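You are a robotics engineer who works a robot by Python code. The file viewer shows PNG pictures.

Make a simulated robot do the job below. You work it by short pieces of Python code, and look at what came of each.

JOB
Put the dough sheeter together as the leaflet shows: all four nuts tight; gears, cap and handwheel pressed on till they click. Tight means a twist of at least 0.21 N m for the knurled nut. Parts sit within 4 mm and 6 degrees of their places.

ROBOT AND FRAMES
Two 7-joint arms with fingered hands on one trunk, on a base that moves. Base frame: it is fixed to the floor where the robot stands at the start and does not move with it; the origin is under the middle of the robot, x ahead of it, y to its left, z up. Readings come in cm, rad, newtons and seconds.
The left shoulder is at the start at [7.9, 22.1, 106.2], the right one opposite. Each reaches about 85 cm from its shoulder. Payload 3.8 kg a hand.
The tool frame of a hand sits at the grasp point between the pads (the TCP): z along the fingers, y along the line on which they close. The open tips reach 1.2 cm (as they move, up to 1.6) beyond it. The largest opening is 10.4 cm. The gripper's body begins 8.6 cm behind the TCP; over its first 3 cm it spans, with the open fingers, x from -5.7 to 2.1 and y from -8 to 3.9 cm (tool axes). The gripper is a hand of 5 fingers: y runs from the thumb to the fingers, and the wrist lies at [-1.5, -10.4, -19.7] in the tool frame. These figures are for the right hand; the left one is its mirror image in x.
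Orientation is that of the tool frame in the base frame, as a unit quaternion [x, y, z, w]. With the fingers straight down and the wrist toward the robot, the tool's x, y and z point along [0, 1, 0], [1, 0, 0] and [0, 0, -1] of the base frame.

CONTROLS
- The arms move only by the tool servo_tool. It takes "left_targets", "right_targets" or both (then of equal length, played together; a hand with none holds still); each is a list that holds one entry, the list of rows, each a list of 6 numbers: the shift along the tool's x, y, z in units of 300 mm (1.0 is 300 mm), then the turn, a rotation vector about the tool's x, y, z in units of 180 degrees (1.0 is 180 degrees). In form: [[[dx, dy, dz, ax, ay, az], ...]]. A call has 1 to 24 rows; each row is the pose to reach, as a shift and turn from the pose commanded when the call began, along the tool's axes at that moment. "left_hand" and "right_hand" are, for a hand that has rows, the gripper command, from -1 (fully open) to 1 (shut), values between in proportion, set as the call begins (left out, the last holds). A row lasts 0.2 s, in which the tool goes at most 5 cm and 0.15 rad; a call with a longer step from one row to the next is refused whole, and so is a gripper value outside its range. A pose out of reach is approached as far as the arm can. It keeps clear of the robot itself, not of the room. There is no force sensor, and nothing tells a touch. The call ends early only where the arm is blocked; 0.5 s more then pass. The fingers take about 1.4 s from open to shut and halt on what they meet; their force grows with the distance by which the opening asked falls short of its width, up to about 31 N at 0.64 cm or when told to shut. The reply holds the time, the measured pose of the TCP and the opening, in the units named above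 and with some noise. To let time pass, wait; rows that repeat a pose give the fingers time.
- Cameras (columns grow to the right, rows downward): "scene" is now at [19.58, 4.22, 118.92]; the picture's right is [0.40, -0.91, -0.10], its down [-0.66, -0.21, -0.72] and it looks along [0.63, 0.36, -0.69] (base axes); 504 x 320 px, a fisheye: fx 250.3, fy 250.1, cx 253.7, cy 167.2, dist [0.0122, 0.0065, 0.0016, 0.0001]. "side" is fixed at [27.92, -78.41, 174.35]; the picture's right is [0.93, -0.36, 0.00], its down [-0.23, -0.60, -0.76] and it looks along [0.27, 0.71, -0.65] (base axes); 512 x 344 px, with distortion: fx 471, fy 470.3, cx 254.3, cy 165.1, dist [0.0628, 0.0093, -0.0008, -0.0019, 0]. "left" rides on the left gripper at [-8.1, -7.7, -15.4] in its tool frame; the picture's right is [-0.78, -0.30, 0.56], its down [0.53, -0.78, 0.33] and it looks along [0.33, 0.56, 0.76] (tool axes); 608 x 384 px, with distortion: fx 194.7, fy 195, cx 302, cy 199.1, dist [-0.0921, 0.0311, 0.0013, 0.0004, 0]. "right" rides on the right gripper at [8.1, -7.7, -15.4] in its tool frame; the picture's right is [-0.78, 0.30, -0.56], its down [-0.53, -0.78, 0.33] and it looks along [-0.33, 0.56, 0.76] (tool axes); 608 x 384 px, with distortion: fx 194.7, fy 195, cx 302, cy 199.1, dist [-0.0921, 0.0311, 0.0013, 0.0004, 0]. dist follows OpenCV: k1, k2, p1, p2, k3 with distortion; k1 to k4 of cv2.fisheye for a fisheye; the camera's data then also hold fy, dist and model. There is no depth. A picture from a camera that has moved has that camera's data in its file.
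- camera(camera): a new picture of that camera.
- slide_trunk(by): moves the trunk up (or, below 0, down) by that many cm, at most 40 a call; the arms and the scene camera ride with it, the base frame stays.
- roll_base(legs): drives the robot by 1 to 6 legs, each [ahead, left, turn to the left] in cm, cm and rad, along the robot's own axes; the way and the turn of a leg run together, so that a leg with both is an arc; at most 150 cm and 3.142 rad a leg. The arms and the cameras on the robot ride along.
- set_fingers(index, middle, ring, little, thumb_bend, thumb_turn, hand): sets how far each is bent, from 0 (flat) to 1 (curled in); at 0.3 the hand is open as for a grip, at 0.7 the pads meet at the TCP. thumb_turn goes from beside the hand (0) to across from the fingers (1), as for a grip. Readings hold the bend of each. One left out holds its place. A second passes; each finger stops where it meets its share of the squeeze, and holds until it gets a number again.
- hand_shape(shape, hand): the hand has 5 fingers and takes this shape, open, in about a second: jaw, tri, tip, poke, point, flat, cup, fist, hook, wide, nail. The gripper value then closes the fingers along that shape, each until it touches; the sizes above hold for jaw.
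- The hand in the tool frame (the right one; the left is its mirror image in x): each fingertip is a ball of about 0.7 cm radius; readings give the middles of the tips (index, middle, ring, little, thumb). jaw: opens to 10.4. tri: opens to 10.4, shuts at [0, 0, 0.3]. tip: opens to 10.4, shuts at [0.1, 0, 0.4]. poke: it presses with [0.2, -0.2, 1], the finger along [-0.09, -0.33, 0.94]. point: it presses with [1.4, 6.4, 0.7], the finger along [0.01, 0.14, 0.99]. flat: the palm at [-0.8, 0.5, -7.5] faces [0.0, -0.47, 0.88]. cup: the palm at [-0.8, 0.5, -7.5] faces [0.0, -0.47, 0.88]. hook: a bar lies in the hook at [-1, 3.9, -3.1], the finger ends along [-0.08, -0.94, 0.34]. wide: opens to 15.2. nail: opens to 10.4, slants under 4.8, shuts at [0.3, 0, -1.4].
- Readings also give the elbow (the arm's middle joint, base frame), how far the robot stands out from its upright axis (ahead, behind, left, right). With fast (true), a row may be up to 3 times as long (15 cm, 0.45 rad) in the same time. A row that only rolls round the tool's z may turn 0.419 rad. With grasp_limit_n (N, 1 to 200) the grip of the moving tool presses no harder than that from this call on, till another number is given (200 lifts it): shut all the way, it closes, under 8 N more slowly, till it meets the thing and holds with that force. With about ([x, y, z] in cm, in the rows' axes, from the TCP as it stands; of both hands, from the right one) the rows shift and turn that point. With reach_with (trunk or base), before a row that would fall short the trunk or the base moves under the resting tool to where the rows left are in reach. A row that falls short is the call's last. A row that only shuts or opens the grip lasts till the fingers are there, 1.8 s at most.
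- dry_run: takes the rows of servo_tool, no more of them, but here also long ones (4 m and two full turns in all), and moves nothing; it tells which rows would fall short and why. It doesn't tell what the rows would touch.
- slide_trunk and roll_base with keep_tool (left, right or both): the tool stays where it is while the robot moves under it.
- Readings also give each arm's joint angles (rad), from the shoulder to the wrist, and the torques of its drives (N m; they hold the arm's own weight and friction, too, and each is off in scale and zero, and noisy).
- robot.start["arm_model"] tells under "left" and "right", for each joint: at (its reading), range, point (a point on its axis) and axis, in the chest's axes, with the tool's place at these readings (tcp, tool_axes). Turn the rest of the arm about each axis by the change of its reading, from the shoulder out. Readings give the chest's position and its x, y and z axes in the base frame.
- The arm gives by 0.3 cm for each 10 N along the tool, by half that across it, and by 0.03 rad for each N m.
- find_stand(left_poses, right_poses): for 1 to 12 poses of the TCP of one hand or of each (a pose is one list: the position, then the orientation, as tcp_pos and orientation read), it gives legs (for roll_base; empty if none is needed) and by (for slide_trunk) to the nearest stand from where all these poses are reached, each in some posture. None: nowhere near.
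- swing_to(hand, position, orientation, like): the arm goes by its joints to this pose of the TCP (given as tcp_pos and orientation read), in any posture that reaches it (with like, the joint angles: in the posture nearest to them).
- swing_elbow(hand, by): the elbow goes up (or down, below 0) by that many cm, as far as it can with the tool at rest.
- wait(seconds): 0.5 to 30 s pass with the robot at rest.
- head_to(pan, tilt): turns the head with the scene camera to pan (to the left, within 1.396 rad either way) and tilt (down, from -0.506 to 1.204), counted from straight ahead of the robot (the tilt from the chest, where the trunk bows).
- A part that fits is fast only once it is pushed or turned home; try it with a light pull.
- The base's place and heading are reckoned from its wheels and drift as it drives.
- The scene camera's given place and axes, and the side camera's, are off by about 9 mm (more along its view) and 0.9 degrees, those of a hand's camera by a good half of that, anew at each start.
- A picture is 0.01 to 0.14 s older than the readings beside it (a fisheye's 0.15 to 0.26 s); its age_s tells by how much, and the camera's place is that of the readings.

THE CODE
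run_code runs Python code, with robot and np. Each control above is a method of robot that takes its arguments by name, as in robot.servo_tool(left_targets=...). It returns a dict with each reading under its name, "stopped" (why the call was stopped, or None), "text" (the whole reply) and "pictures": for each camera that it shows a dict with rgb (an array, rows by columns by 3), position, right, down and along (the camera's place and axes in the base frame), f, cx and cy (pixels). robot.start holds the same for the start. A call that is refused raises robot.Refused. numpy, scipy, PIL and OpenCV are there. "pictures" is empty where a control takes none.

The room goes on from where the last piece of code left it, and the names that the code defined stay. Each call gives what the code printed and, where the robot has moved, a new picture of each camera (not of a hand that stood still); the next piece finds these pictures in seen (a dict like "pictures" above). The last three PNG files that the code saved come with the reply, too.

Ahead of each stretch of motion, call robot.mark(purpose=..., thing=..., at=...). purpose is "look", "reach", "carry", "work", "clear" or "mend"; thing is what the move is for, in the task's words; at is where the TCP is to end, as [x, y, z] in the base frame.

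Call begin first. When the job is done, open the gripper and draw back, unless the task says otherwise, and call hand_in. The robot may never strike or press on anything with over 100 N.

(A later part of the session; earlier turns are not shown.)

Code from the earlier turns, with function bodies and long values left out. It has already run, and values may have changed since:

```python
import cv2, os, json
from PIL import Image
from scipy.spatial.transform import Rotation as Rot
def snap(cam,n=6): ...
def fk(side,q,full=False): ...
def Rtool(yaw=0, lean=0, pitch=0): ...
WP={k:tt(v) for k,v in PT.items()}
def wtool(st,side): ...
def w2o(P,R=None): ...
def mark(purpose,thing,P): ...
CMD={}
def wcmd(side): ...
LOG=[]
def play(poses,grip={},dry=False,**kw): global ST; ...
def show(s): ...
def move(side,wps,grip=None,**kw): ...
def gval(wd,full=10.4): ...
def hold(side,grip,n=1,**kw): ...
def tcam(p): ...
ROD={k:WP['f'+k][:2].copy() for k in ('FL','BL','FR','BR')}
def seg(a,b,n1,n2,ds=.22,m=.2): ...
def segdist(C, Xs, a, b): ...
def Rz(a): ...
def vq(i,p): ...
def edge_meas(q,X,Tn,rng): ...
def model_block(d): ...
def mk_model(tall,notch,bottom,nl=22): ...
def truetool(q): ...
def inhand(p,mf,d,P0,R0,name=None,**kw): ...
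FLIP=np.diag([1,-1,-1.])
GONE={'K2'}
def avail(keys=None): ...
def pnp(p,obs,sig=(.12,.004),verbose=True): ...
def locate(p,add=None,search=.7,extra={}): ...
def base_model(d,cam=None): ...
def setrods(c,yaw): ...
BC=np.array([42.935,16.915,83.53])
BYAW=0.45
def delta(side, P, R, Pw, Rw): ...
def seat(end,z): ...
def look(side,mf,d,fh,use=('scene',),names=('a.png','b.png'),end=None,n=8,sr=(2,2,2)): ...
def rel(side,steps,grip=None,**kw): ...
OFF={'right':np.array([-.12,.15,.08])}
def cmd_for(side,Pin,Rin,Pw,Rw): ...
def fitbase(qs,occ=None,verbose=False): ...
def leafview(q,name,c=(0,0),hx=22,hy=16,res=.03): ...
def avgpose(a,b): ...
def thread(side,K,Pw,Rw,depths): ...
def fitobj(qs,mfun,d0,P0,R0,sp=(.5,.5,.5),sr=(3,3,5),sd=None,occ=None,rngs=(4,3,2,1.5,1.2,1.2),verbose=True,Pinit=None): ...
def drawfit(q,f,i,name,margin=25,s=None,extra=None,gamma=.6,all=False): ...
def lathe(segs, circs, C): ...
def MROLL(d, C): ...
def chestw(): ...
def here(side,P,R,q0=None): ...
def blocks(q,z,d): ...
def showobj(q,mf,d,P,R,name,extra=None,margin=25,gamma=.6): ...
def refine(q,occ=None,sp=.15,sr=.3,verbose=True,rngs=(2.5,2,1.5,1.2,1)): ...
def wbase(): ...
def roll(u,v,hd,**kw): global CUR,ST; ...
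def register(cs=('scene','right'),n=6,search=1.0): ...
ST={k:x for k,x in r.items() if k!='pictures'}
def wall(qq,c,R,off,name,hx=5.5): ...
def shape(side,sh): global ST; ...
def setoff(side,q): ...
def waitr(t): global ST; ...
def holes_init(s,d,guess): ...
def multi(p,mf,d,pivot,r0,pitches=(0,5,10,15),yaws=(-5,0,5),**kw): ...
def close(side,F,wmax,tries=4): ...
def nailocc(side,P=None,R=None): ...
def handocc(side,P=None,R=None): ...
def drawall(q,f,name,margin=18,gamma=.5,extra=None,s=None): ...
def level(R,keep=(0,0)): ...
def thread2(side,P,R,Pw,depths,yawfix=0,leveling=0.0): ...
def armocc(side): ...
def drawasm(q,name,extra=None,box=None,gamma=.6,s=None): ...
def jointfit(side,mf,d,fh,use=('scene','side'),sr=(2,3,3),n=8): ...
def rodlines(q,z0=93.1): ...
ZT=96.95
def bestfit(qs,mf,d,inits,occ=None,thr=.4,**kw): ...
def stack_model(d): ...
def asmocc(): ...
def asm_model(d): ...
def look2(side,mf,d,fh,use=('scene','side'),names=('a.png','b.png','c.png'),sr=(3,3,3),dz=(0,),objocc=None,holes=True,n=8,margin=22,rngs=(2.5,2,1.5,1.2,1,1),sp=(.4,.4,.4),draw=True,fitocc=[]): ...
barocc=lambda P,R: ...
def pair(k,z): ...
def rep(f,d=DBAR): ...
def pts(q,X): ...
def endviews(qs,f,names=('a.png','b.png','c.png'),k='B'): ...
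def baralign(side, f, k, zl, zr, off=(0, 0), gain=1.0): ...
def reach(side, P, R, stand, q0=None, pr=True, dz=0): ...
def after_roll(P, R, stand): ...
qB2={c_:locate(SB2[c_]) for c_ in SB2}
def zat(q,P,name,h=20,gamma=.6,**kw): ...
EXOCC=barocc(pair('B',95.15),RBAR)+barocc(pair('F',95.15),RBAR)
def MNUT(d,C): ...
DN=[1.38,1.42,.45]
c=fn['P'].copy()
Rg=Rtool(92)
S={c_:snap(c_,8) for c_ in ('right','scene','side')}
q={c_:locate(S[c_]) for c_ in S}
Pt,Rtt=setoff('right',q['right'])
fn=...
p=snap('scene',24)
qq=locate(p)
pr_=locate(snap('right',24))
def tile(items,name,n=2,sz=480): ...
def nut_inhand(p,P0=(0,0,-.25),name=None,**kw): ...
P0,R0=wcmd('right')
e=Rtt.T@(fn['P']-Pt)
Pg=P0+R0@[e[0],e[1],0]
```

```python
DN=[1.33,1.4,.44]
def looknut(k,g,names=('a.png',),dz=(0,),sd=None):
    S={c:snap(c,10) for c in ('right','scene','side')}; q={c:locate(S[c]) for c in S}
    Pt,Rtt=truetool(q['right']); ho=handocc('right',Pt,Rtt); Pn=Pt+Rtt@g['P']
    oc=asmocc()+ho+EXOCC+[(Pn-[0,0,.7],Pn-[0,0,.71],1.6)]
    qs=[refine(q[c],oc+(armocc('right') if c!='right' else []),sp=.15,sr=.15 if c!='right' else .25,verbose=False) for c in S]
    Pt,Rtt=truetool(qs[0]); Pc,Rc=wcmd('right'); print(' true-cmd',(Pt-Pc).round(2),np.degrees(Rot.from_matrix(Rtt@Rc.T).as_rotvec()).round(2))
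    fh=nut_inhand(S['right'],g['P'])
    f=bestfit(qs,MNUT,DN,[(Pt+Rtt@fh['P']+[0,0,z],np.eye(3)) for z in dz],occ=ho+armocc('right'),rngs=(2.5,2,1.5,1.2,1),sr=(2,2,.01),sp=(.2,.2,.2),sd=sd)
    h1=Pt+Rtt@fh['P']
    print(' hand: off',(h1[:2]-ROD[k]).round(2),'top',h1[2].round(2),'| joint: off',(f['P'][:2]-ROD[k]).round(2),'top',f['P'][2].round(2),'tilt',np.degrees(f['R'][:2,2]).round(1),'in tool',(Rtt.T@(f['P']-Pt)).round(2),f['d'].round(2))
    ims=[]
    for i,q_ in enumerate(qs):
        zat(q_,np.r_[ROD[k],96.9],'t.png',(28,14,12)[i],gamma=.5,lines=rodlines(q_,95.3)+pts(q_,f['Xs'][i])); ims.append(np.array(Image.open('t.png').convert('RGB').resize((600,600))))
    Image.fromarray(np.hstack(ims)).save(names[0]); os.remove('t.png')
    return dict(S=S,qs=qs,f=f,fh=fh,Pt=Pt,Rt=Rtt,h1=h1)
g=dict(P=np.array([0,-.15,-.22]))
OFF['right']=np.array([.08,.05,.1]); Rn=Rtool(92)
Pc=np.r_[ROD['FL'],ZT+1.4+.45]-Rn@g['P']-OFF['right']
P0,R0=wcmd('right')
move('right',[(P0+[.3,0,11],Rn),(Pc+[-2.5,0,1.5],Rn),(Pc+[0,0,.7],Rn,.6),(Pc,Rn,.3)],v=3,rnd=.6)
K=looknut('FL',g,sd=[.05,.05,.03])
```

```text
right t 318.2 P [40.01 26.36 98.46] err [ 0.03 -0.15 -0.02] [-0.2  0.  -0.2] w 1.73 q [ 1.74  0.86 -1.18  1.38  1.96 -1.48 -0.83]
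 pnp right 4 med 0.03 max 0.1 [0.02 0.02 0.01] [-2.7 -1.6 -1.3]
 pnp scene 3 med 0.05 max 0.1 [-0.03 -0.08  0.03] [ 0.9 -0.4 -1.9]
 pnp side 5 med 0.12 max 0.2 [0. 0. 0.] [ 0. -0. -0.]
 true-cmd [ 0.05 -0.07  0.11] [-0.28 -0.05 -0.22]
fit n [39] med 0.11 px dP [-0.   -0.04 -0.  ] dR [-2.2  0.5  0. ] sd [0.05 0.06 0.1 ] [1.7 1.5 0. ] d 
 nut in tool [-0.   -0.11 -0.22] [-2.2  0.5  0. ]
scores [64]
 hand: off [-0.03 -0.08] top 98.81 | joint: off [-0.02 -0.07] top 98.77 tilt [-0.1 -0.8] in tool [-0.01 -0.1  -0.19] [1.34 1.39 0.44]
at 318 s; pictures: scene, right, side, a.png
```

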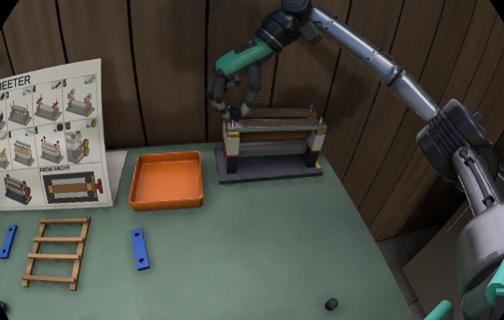

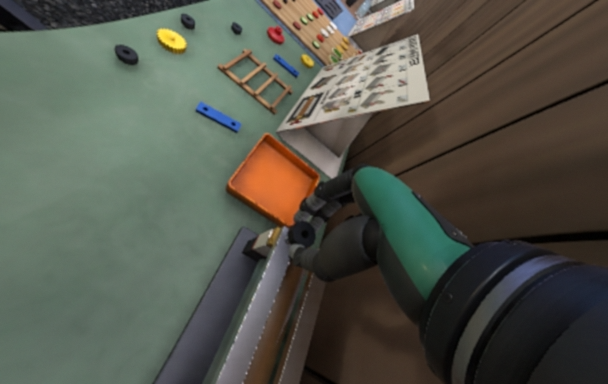

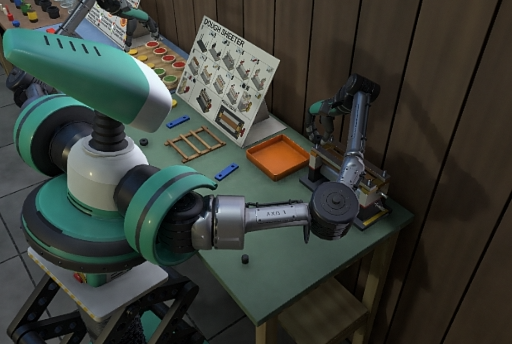

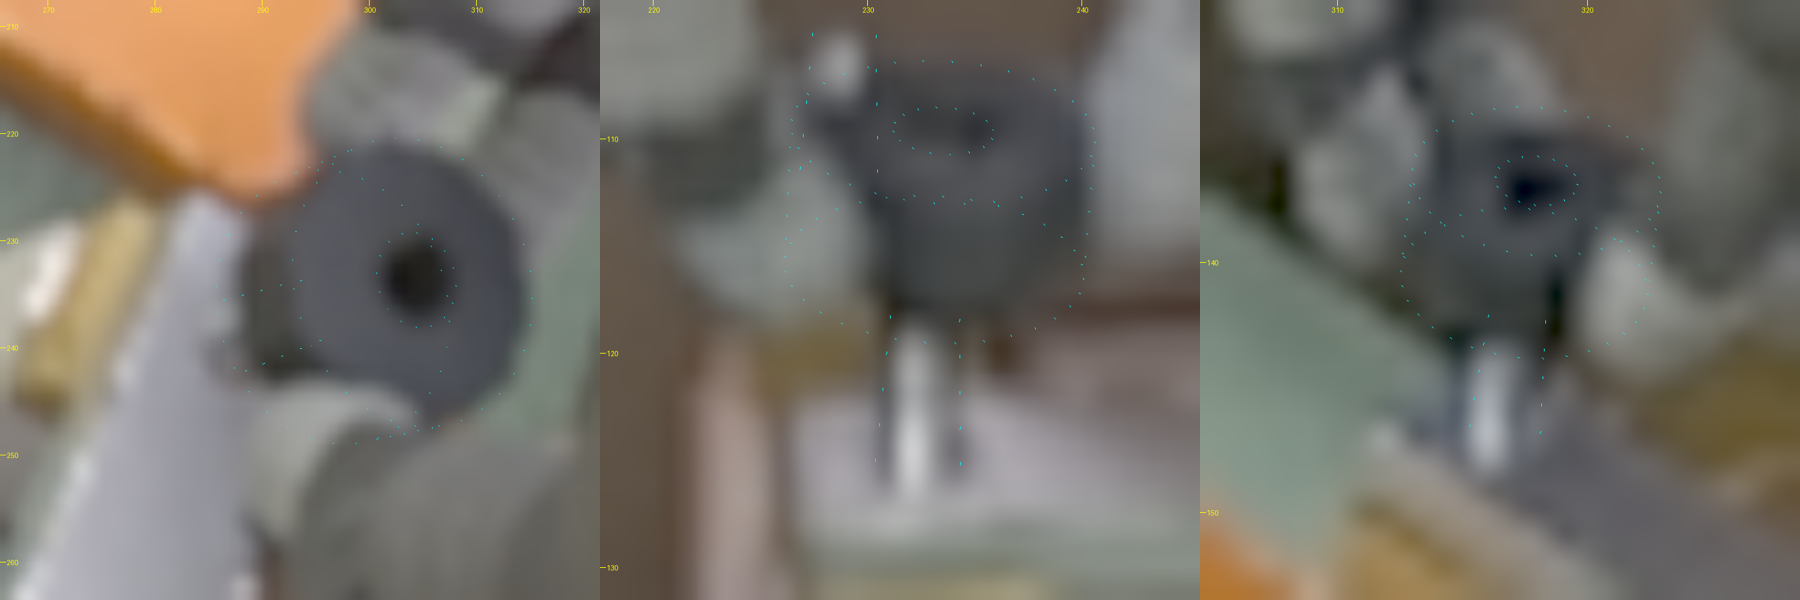

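```python
g=dict(P=K['fh']['P'])
rel('right',[[.01,.05,-d] for d in (.1,.3,.5,.7,.85)])
print(ST['right_joint torques'],ST['right_fingertips'])
K=looknut('FL',g)
```

```text
right t 319.5 P [40.03 26.57 97.64] err [0.04 0.01 0.01] [-0.2  0.  -0.2] w 1.73 q [ 1.72  0.86 -1.18  1.39  1.95 -1.46 -0.84]
[17.47, 0.86, 9.37, 0.44, 0.86, 0.4, 0.0] [[0.88, 1.57, 0.39], [-0.95, 1.53, 0.34], [-2.54, -0.42, -6.45], [-3.73, -0.46, -7.18], [-0.01, -1.85, 0.28]]
 pnp right 5 med 0.07 max 0.3 [-0.05 -0.07  0.02] [-4.5  3.3 -0.9]
 pnp scene 3 med 0.05 max 0.1 [-0.03 -0.06  0.02] [ 0.7 -0.3 -2.1]
 pnp side 5 med 0.12 max 0.2 [0. 0. 0.] [ 0. -0. -0.]
 true-cmd [0.03 0.1  0.19] [-0.39  0.03 -0.23]
fit n [40] med 0.15 px dP [-0.02  0.   -0.02] dR [-1.2  1.4  0. ] sd [0.05 0.06 0.1 ] [1.7 1.4 0. ] d 
 nut in tool [-0.02 -0.11 -0.2 ] [-1.2  1.4  0. ]
scores [77]
 hand: off [-0.02  0.14] top 98.02 | joint: off [-0.03  0.11] top 98.05 tilt [ 0.3 -0.8] in tool [-0.01 -0.14 -0.23] [1.33 1.4  0.44]
at 320 s; pictures: scene, right, side, a.png
```

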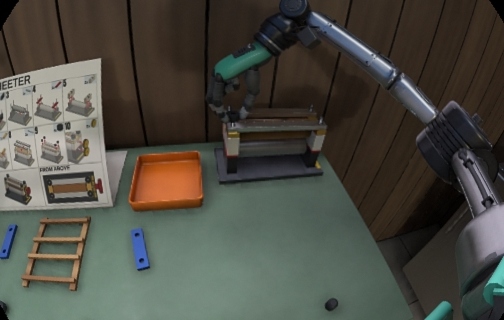

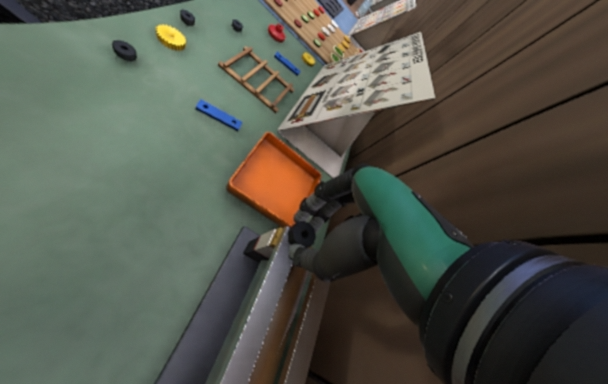

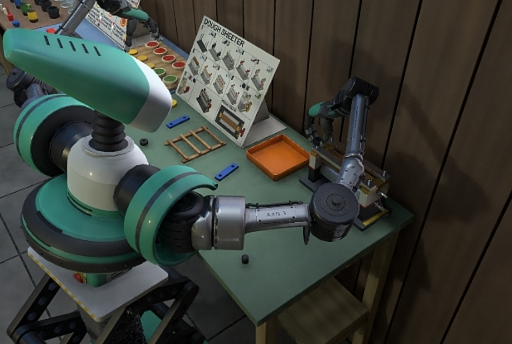

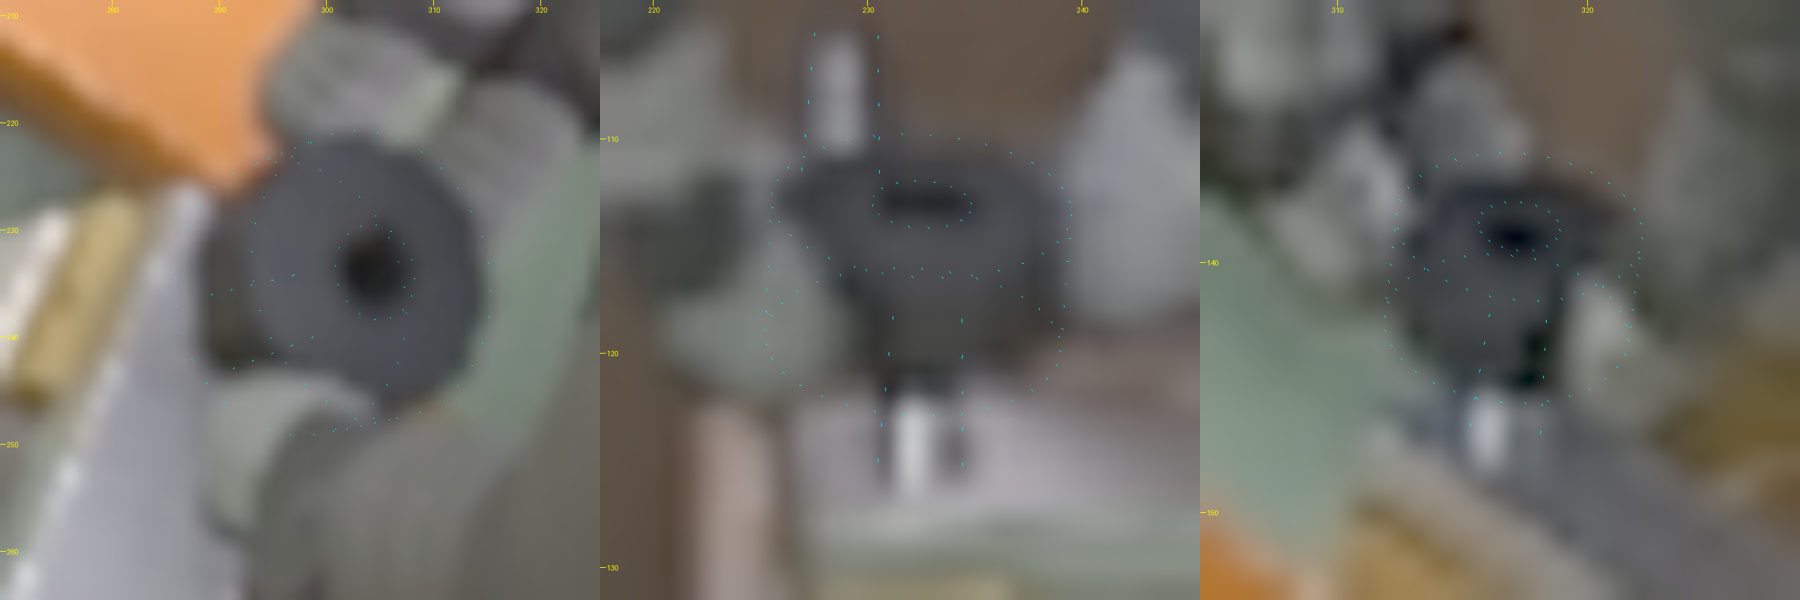

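```python
def ez(side='right'): return wtool(ST,side)[0]-wcmd(side)[0]
rel('right',[[0,-.07,-.2],[0,-.07,-.45],[0,-.07,-.7]]); print(ST['right_joint torques'])
for i in range(3):
    if ez()[2]>.22 or ST['right_joint torques'][0]<15: break
    rel('right',[[0,0,-.15],[0,0,-.27]]); print(ST['right_joint torques'])
print(ST['right_fingertips'])
K=looknut('FL',g)
```

```text
right t 320.5 P [40.15 26.49 97.09] err [ 0.16 -0.01  0.16] [-0.1  0.  -0.2] w 1.73 q [ 1.71  0.86 -1.18  1.39  1.95 -1.45 -0.84]
[15.89, 2.01, 8.4, -0.3, 0.52, 0.01, -0.11]
right t 321.2 P [40.15 26.49 97.05] err [ 0.16 -0.01  0.39] [ 0.1 -0.  -0.2] w 1.74 q [ 1.7   0.86 -1.18  1.39  1.95 -1.45 -0.85]
[14.08, 1.85, 7.08, 0.09, 0.09, -0.23, -0.13]
[[0.85, 1.56, 0.44], [-0.93, 1.37, 0.37], [-2.54, -0.42, -6.45], [-3.73, -0.46, -7.18], [-0.07, -1.85, 0.35]]
 pnp right 5 med 0.04 max 0.1 [-0.06 -0.05  0.07] [-3.4  1.2  0.4]
 pnp scene 3 med 0.04 max 0.1 [-0.02 -0.05  0.01] [ 0.6 -0.3 -2.2]
 pnp side 5 med 0.12 max 0.2 [0. 0. 0.] [ 0. -0. -0.]
 true-cmd [0.1  0.14 0.39] [-0.07 -0.11 -0.21]
fit n [38] med 0.12 px dP [-0.03  0.02  0.02] dR [-1.5 -1.  -0. ] sd [0.05 0.06 0.1 ] [1.8 1.4 0. ] d 
 nut in tool [-0.04 -0.12 -0.24] [-1.5 -1.  -0. ]
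scores [82]
 hand: off [0.06 0.1 ] top 97.29 | joint: off [-0.01  0.01] top 97.44 tilt [1.2 0.4] in tool [ 0.04 -0.21 -0.39] [1.33 1.4  0.44]
at 321 s; pictures: scene, right, side, a.png
```

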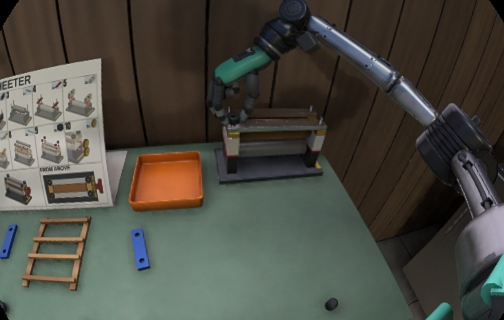

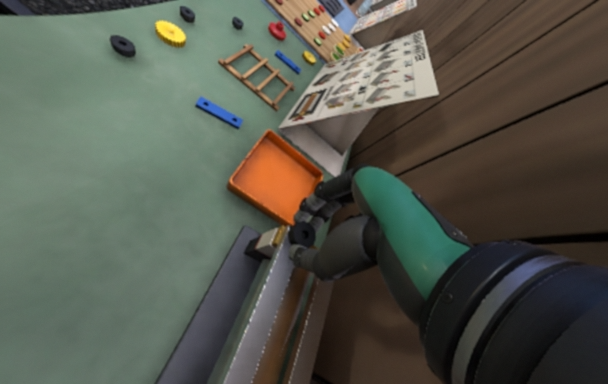

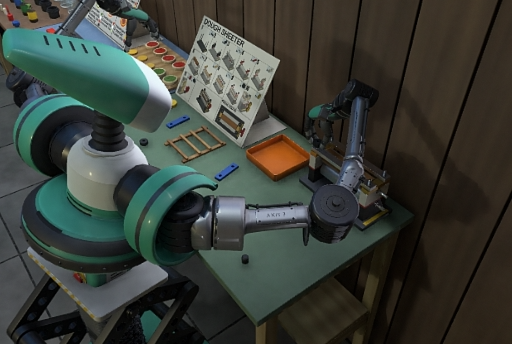

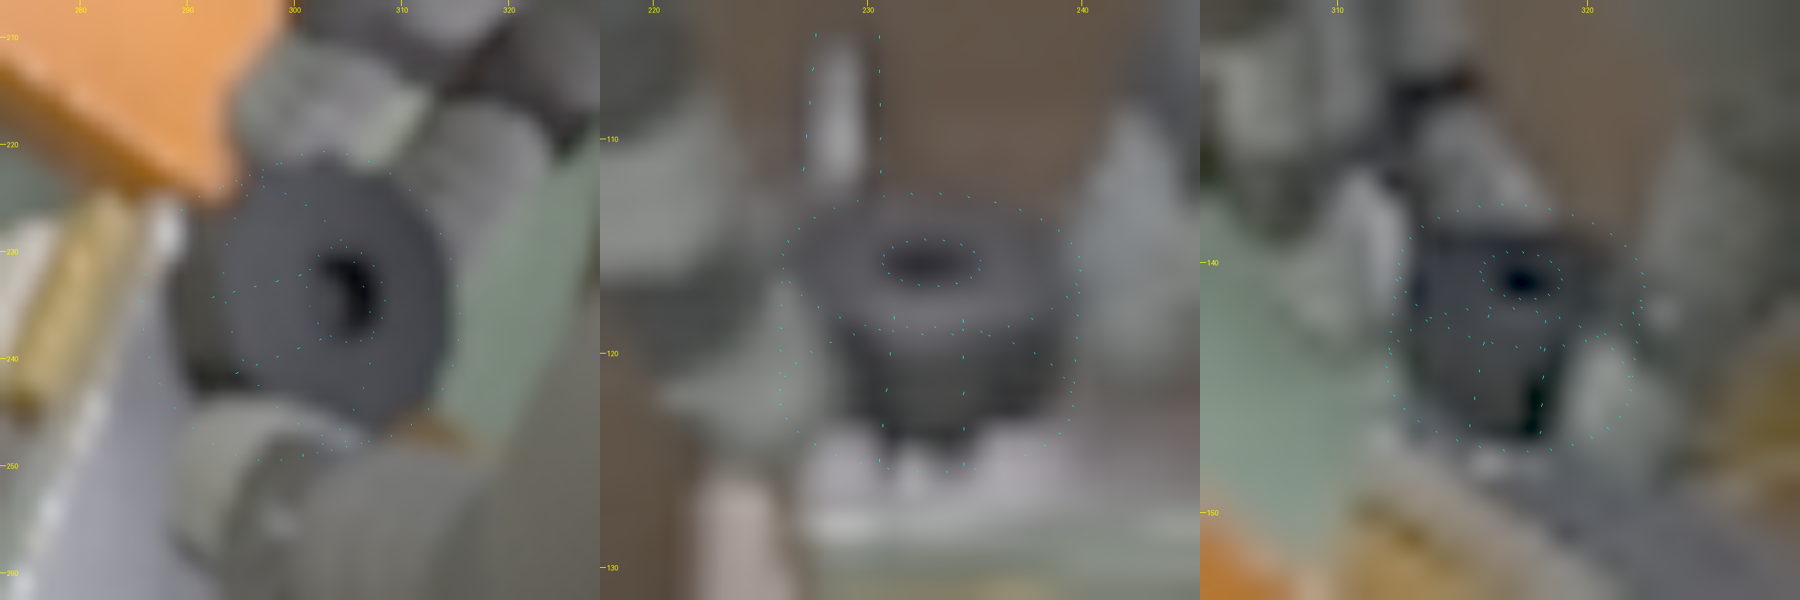

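```python
def yawof(R): return np.degrees(np.arctan2(R[1,1],R[0,1]))
def twist(y1,dz=0,pin=(-.02,-.13,0),step=7.6,shift=(0,0),grip=None,**kw):
    P0,R0=wcmd('right'); y0=yawof(R0); C=P0+R0@np.array(pin); n=int(np.ceil(abs(y1-y0)/step))+1
    s=np.r_[.4,np.arange(1,n-1)+.4,n-1.2][:n]/(n-1.2) if n>2 else np.array([.5,1]); s[-1]=1
    ps=[]
    for t in s:
        R=Rz((y1-y0)*t)@R0; ps.append((C+np.r_[shift,dz]*t-R@np.array(pin),R))
    r=play({'right':ps},{'right':grip},**kw); print('  tq',ST['right_joint torques'],'tips',[ST['right_fingertips'][i] for i in (0,1,4)]); return r
mark('work','nut',np.r_[ROD['FL'],96.4])
twist(-60,dz=-.05)
K=looknut('FL',g)
```

```text
right t 325.8 P [39.95 26.29 96.99] err [-0.15  0.03  0.38] [ 0.  -0.1 -0.1] w 1.8 q [ 2.    0.58 -1.62  1.56  1.2  -2.01  2.1 ]
  tq [15.97, -0.12, 7.37, -1.83, 0.05, -0.59, -0.15] tips [[0.88, 1.47, 0.4], [-0.93, 1.37, 0.37], [0.09, -1.92, 0.29]]
 pnp scene 3 med 0.02 max 0.1 [ 0.04  0.   -0.01] [ 0.1 -1.1 -2.1]
 pnp side 5 med 0.12 max 0.2 [0. 0. 0.] [ 0. -0. -0.]
 true-cmd [0.13 0.   0.39] [-0.29  0.08 -0.08]
fit n [26] med 0.19 px dP [-0.07 -0.   -0.02] dR [ 0.7  3.3 -0. ] sd [0.06 0.07 0.11] [2.3 2.  0. ] d 
 nut in tool [-0.07 -0.11 -0.2 ] [ 0.7  3.3 -0. ]
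scores [46]
 hand: off [ 0.05 -0.09] top 97.2 | joint: off [0.12 0.01] top 97.33 tilt [-1.3  0.1] in tool [ 0.04 -0.16 -0.34] [1.33 1.4  0.44]
at 326 s; pictures: scene, right, side, a.png
```

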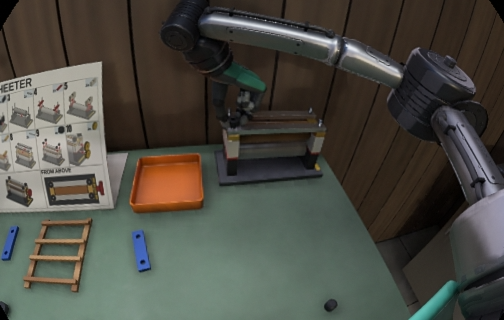

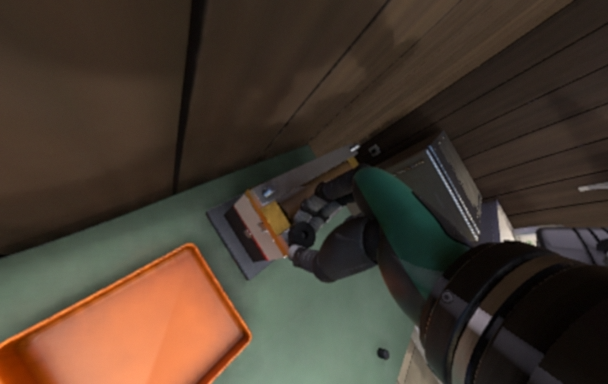

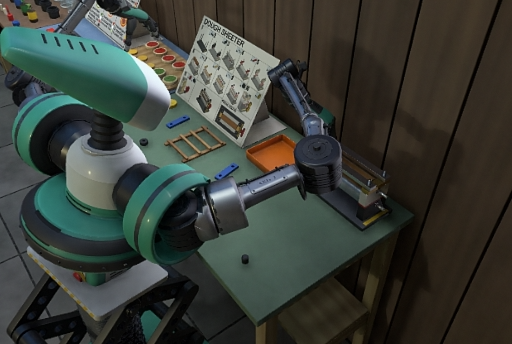

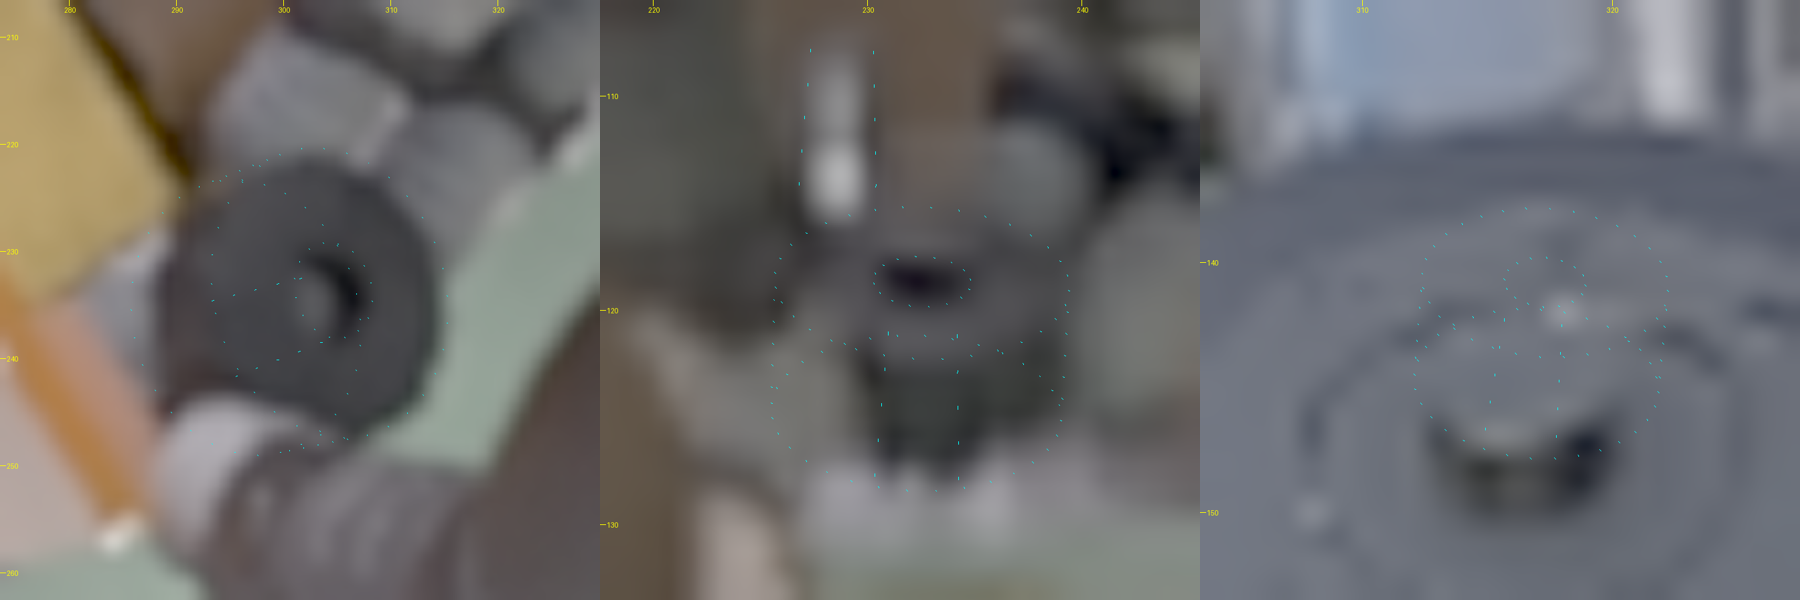

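```python
def rollrows(y1,step,dP=(0,0,0),pre=0,grip=None,**kw):
    # pure roll about the tool z (fast rows allowed when there is no shift)
    P0,R0=wcmd('right'); y0=yawof(R0); n=max(2,int(np.ceil(abs(y1-y0)/step))+1)
    s=np.r_[np.arange(n-1)+.5,n-1]/(n-1)
    ps=[(P0+np.array(dP,float)*min(1,(i+1)/pre),R0) for i in range(pre)]; P1=ps[-1][0] if pre else P0
    ps+=[(P1,R0@Rot.from_euler('z',-(y1-y0)*t,degrees=True).as_matrix()) for t in s]
    r=play({'right':ps},{'right':grip},**kw); print('  tq',ST['right_joint torques'],'tips',[ST['right_fingertips'][i] for i in (0,1,4)]); return r
hold('right',gval(3.8))
fa=nut_inhand(snap('right',8),(0,-.1,-.4),name='a.png')
P0,R0=wcmd('right'); print(P0)
rollrows(105,17,dP=np.r_[ROD['FL']-[.1,.05]-P0[:2],.15],pre=1)
K=looknut('FL',dict(P=np.array([0,0,-.3])),names=('b.png',))
```

```text
right t 327.5 P [40.17 26.28 96.83] err [0.08 0.02 0.22] [-0.   0.1 -0.2] w 3.73 q [ 2.    0.58 -1.62  1.56  1.2  -2.01  2.1 ]
fit n [34] med 0.23 px dP [-0.09  0.11  0.02] dR [-1.4 -0.5 -0. ] sd [0.06 0.06 0.11] [2.  1.7 0. ] d 
 nut in tool [-0.09 -0.21 -0.42] [-1.4 -0.5 -0. ]
[40.092 26.261 96.61 ]
right t 330.4 P [40.16 26.29 96.94] err [ 0.2  -0.07  0.18] [ 0.1 -0.1 -0.2] w 3.73 q [ 1.9   0.82 -1.48  1.26  2.18 -1.48 -1.14]
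  tq [18.43, -0.53, 9.22, -1.0, 0.77, 0.3, 0.0] tips [[0.84, 2.67, 0.43], [-0.92, 2.56, 0.37], [-0.02, -2.74, 0.33]]
 pnp right 3 med 0.05 max 0.1 [ 0.05 -0.02  0.04] [ 0.5  0.4 -0.5]
 pnp scene 3 med 0.03 max 0.1 [-0.01 -0.03  0.  ] [ 0.5 -0.2 -1.8]
 pnp side 5 med 0.12 max 0.2 [0. 0. 0.] [ 0. -0. -0.]
 true-cmd [0.02 0.01 0.02] [ 0.13 -0.13  0.64]
fit n [51] med 0.24 px dP [-0.15 -0.15  0.13] dR [-0.1 -1.1  0. ] sd [0.05 0.05 0.1 ] [1.3 1.3 0. ] d 
 nut in tool [-0.15  0.15 -0.43] [-0.1 -1.1  0. ]
scores [109]
 hand: off [0.03 0.14] top 97.22 | joint: off [0.01 0.04] top 97.35 tilt [0.8 0.5] in tool [-0.11  0.06 -0.56] [1.33 1.4  0.44]
at 330 s; pictures: scene, right, side, a.png, b.png
```

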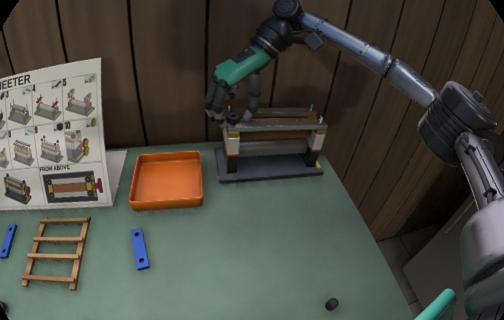

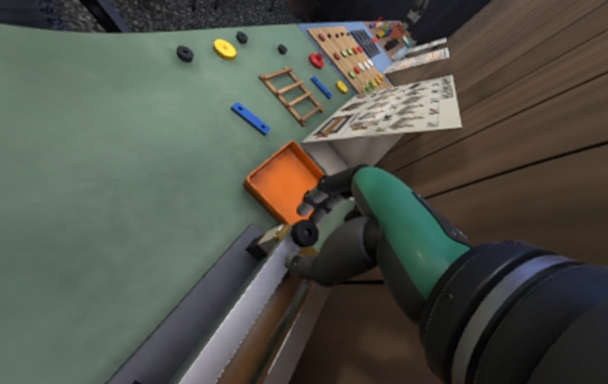

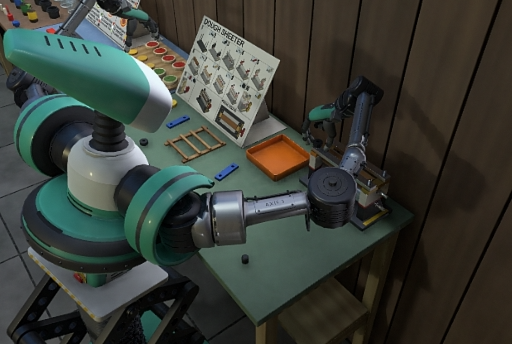

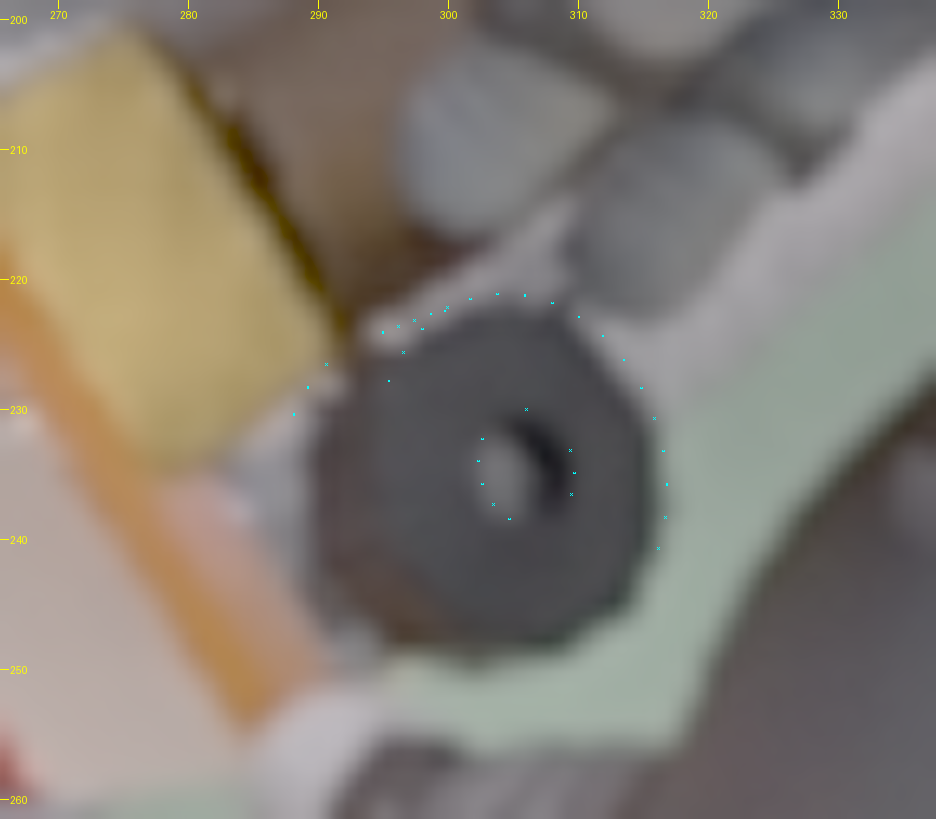

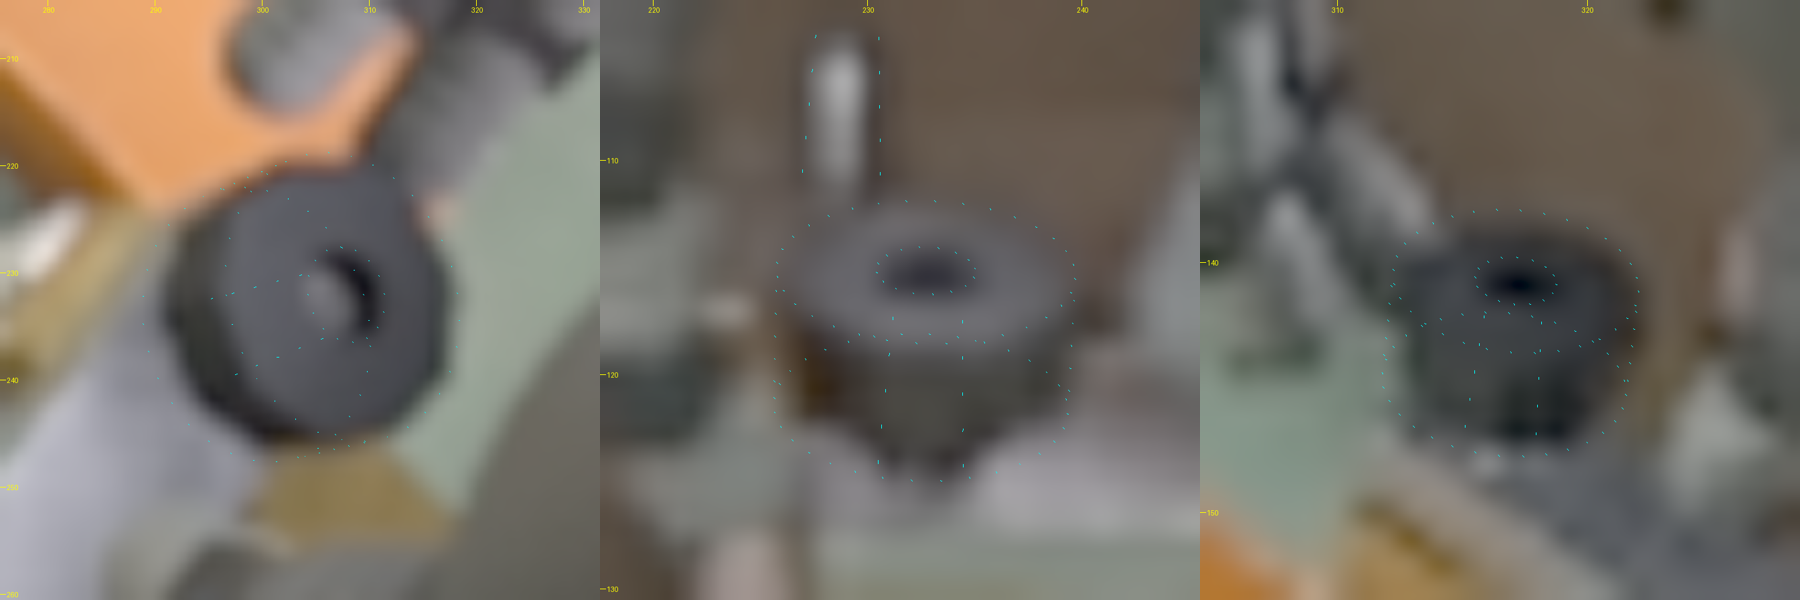

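```python
PIN=np.array([0,-.14,0])
def spin(y1,step,grip=None,pre=0,dC=(0,0,0),post=0,**kw):
    # roll about the nut's axis; dC: shift of that axis done in the 'pre' rows
    global ST
    P0,R0=wcmd('right'); y0=yawof(R0); n=max(2,int(np.ceil(abs(y1-y0)/step))+1); s=np.r_[np.arange(n-1)+.5,n-1]/(n-1)
    d=R0.T@np.array(dC,float)/30
    rows=[[*(d*min(1,(i+1)/max(1,min(pre,2)))),0,0,0] for i in range(pre)]+[[*d,0,0,-(y1-y0)*t/180] for t in np.r_[s,[1]*post]]
    a=dict(right_targets=[[[float(x) for x in r_] for r_ in rows]],about=[float(x) for x in PIN],**kw)
    if grip is not None: a['right_hand']=float(grip)
    r=robot.servo_tool(**a); ST={k:v for k,v in r.items() if k!='pictures'}
    R1=R0@Rot.from_euler('z',-(y1-y0),degrees=True).as_matrix(); CMD['right']=w2o(P0+np.array(dC)+R0@PIN-R1@PIN,R1); LOG.append((dict(CMD),ST))
    if r['stopped']: print('STOPPED',r['stopped'])
    show('right'); print('  tq',ST['right_joint torques'],'tips',[ST['right_fingertips'][i] for i in (0,1,4)]); return r
def axisC(): P0,R0=wcmd('right'); return P0+R0@PIN
CN=np.array([40.0,26.44,96.95])
spin(-55,11,grip=1,pre=4,dC=CN-axisC(),grasp_limit_n=14)
K=looknut('FL',dict(P=np.array([0,-.1,-.2])),names=('b.png',))
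```

```text
right t 334.9 P [40.17 26.41 96.91] err [ 0.08  0.08 -0.04] [-0.  -0.6 -0.2] w 1.91 q [ 2.2   0.59 -1.85  1.62  1.34 -1.85  2.08]
  tq [20.34, 1.39, 8.96, -4.55, -1.57, -1.33, 0.0] tips [[0.91, 1.42, 0.33], [-1.08, 1.5, 0.36], [-0.02, -2.04, 0.35]]
 pnp scene 3 med 0.04 max 0.1 [-0.   -0.04  0.05] [ 1.4 -2.  -1.1]
 pnp side 4 med 0.12 max 0.2 [0. 0. 0.] [ 0. -0. -0.]
 true-cmd [0.23 0.01 0.01] [-0.29 -0.81 -0.08]
fit n [37] med 0.15 px dP [-0.11  0.02  0.02] dR [-0.7  2.9 -0. ] sd [0.05 0.06 0.1 ] [1.7 1.7 0. ] d 
 nut in tool [-0.11 -0.12 -0.22] [-0.7  2.9 -0. ]
scores [53]
 hand: off [ 0.09 -0.04] top 97.17 | joint: off [0.09 0.01] top 97.24 tilt [1.1 0.9] in tool [-0.08 -0.15 -0.28] [1.33 1.4  0.44]
at 335 s; pictures: scene, right, side, b.png
```

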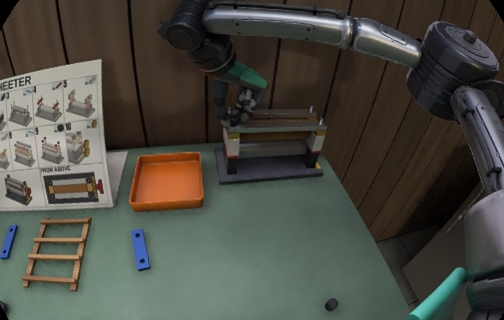

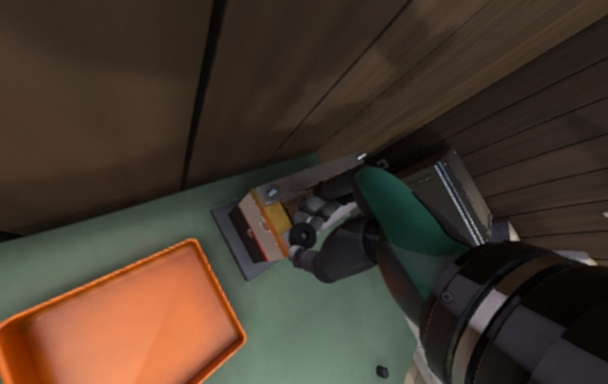

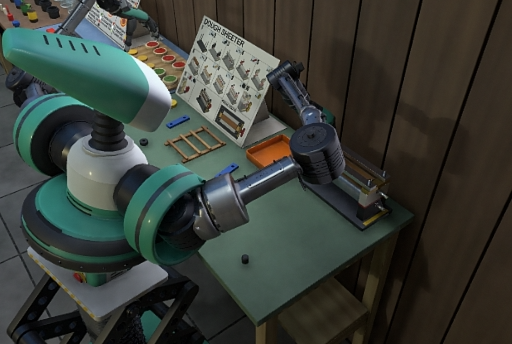

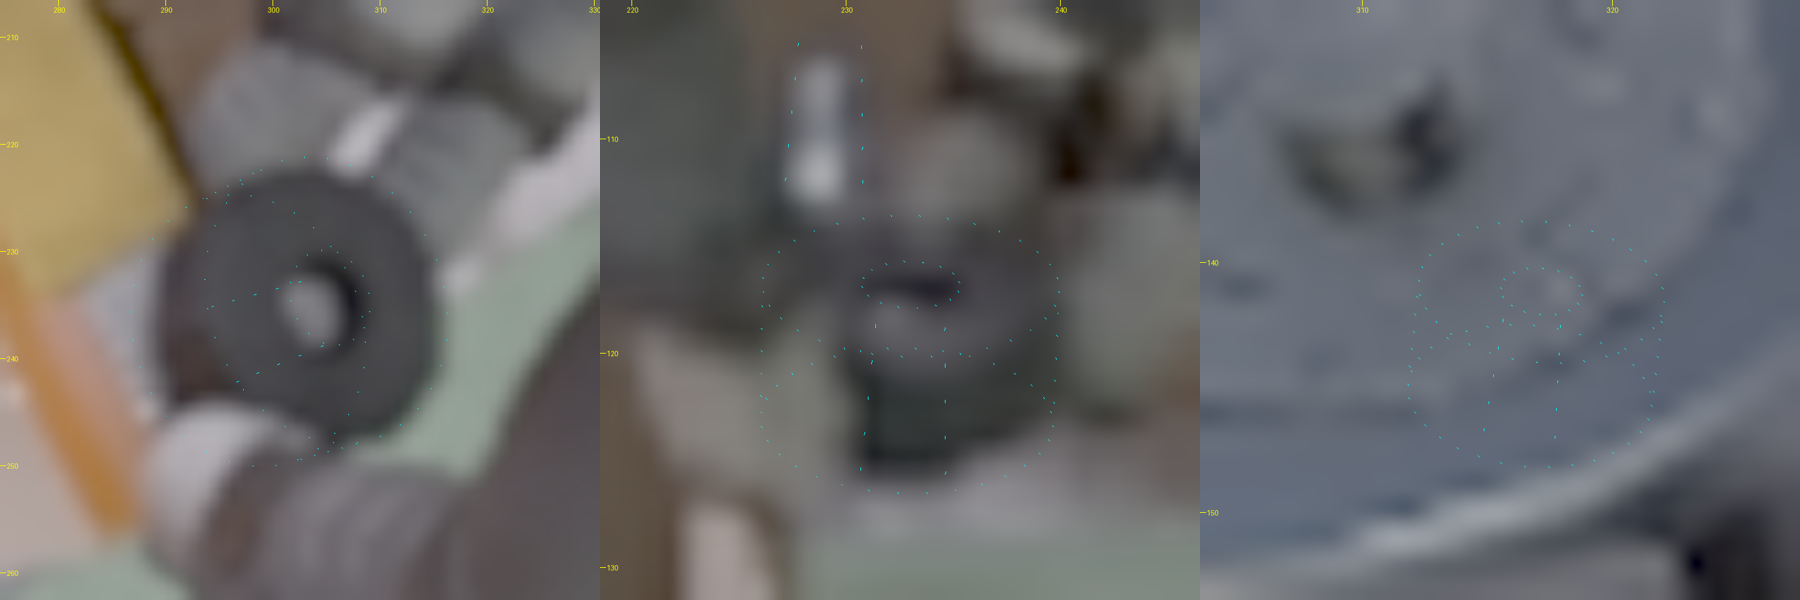

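```python
QS0=qB2['side']
def basecheck(name=None,n=10):
    p=snap('side',n); q_=dict(QS0); q_['rgb']=p['rgb']
    if 'f32' in p: q_['f32']=p['f32']
    oc=asmocc()+EXOCC+armocc('right')+handocc('right',*wtool(ST,'right'))
    out=[]
    for qq in (QS0,q_):
        f=fitobj([qq],asm_model,[0],BC,Rz(BYAW),sp=(.3,.3,.001),sr=(.001,.001,1.5),occ=oc,rngs=(3,2,1.5,1.2,1),verbose=False); out.append(np.r_[f['P'][:2],np.degrees(np.arctan2(f['R'][1,0],f['R'][0,0]))])
    print(' base shift',(out[1]-out[0]).round(2))
    if name: drawfit(q_,f,0,name,margin=8)
    return out[1]-out[0]
basecheck('a.png')
for c_,s_ in LOG[-6:]: print(s_['t'],s_['right_joint torques'],s_['right_joint angles'])
```

```text
base shift [ 0.07  0.01 -0.08]
320.5 [15.89, 2.01, 8.4, -0.3, 0.52, 0.01, -0.11] [1.709, 0.86, -1.185, 1.389, 1.946, -1.449, -0.845]
321.2 [14.08, 1.85, 7.08, 0.09, 0.09, -0.23, -0.13] [1.705, 0.862, -1.183, 1.389, 1.946, -1.447, -0.846]
325.8 [15.97, -0.12, 7.37, -1.83, 0.05, -0.59, -0.15] [2.005, 0.583, -1.623, 1.562, 1.204, -2.014, 2.098]
327.5 [18.34, -0.1, 8.89, -1.82, -0.44, -0.43, -0.04] [2.005, 0.583, -1.625, 1.56, 1.203, -2.012, 2.098]
330.4 [18.43, -0.53, 9.22, -1.0, 0.77, 0.3, 0.0] [1.897, 0.817, -1.475, 1.26, 2.18, -1.485, -1.143]
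334.9 [20.34, 1.39, 8.96, -4.55, -1.57, -1.33, 0.0] [2.201, 0.592, -1.85, 1.618, 1.339, -1.85, 2.08]
at 335 s; pictures: a.png
```

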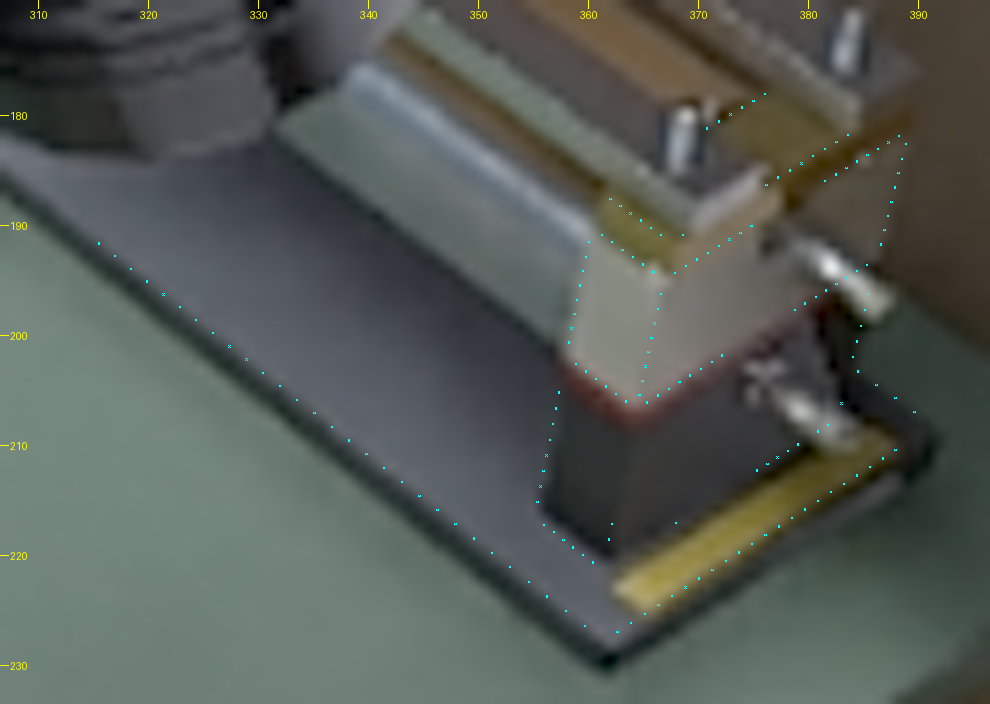

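```python
def wrench(tq1,tq0,side='right',lam=True):
    pc,Rc=chestw(); p,r,ax,pt=fk(side,np.array(ST[side+'_joint angles']),True)
    J=np.vstack([(np.cross(ax,p-pt)/100)@Rc.T,]).T; Jw=(ax@Rc.T).T; A=np.vstack([J,Jw]).T
    sg=np.array([.7,.7,.5,.45,.2,.2,.06]); d=np.array(tq1)-np.array(tq0)
    pri=np.array([30,30,30,.3,.3,1.0]); H=(A/sg[:,None]).T@(A/sg[:,None])+np.diag(1/pri**2); x=np.linalg.solve(H,(A/sg[:,None]).T@(d/sg))
    print('  wrench by hand F',x[:3].round(1),'M',x[3:].round(2),'sd',np.sqrt(np.diag(np.linalg.inv(H))).round(2)); return x
tq1=ST['right_joint torques']; hold('right',gval(3.8)); wrench(tq1,ST['right_joint torques'])
fa=nut_inhand(snap('right',8),(0,-.1,-.25))
spin(105,17)
fb=nut_inhand(snap('right',8),(0,-.1,-.25),name='a.png'); tq0=ST['right_joint torques']
```

```text
right t 336.4 P [40.3  26.16 96.95] err [ 0.22 -0.17  0.  ] [-0.1 -0.2 -0.1] w 3.9 q [ 2.2   0.59 -1.85  1.61  1.34 -1.85  2.07]
  wrench by hand F [ 1.9 -4.5  5.2] M [ 0.01  0.07 -0.02] sd [1.32 1.25 1.05 0.24 0.24 0.17]
fit n [44] med 0.13 px dP [-0.03  0.25 -0.06] dR [-0.6  0.  -0. ] sd [0.06 0.06 0.1 ] [1.7 1.4 0. ] d 
 nut in tool [-0.03 -0.35 -0.19] [-0.6  0.  -0. ]
right t 339.1 P [40.08 26.62 97.03] err [0.12 0.04 0.08] [-0.1 -0.1  0.1] w 3.91 q [ 1.94  0.81 -1.55  1.25  2.22 -1.46 -1.16]
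  tq [18.63, -0.85, 9.21, -1.0, 0.78, 0.2, -0.01] tips [[0.89, 2.61, 0.36], [-0.78, 2.61, 0.29], [0.03, -2.71, 0.3]]
fit n [50] med 0.13 px dP [-0.06  0.05 -0.03] dR [-0.8 -0.2 -0. ] sd [0.05 0.05 0.1 ] [1.4 1.1 0. ] d 
 nut in tool [-0.06 -0.15 -0.22] [-0.8 -0.2 -0. ]
at 339 s; pictures: scene, right, side, a.png
```

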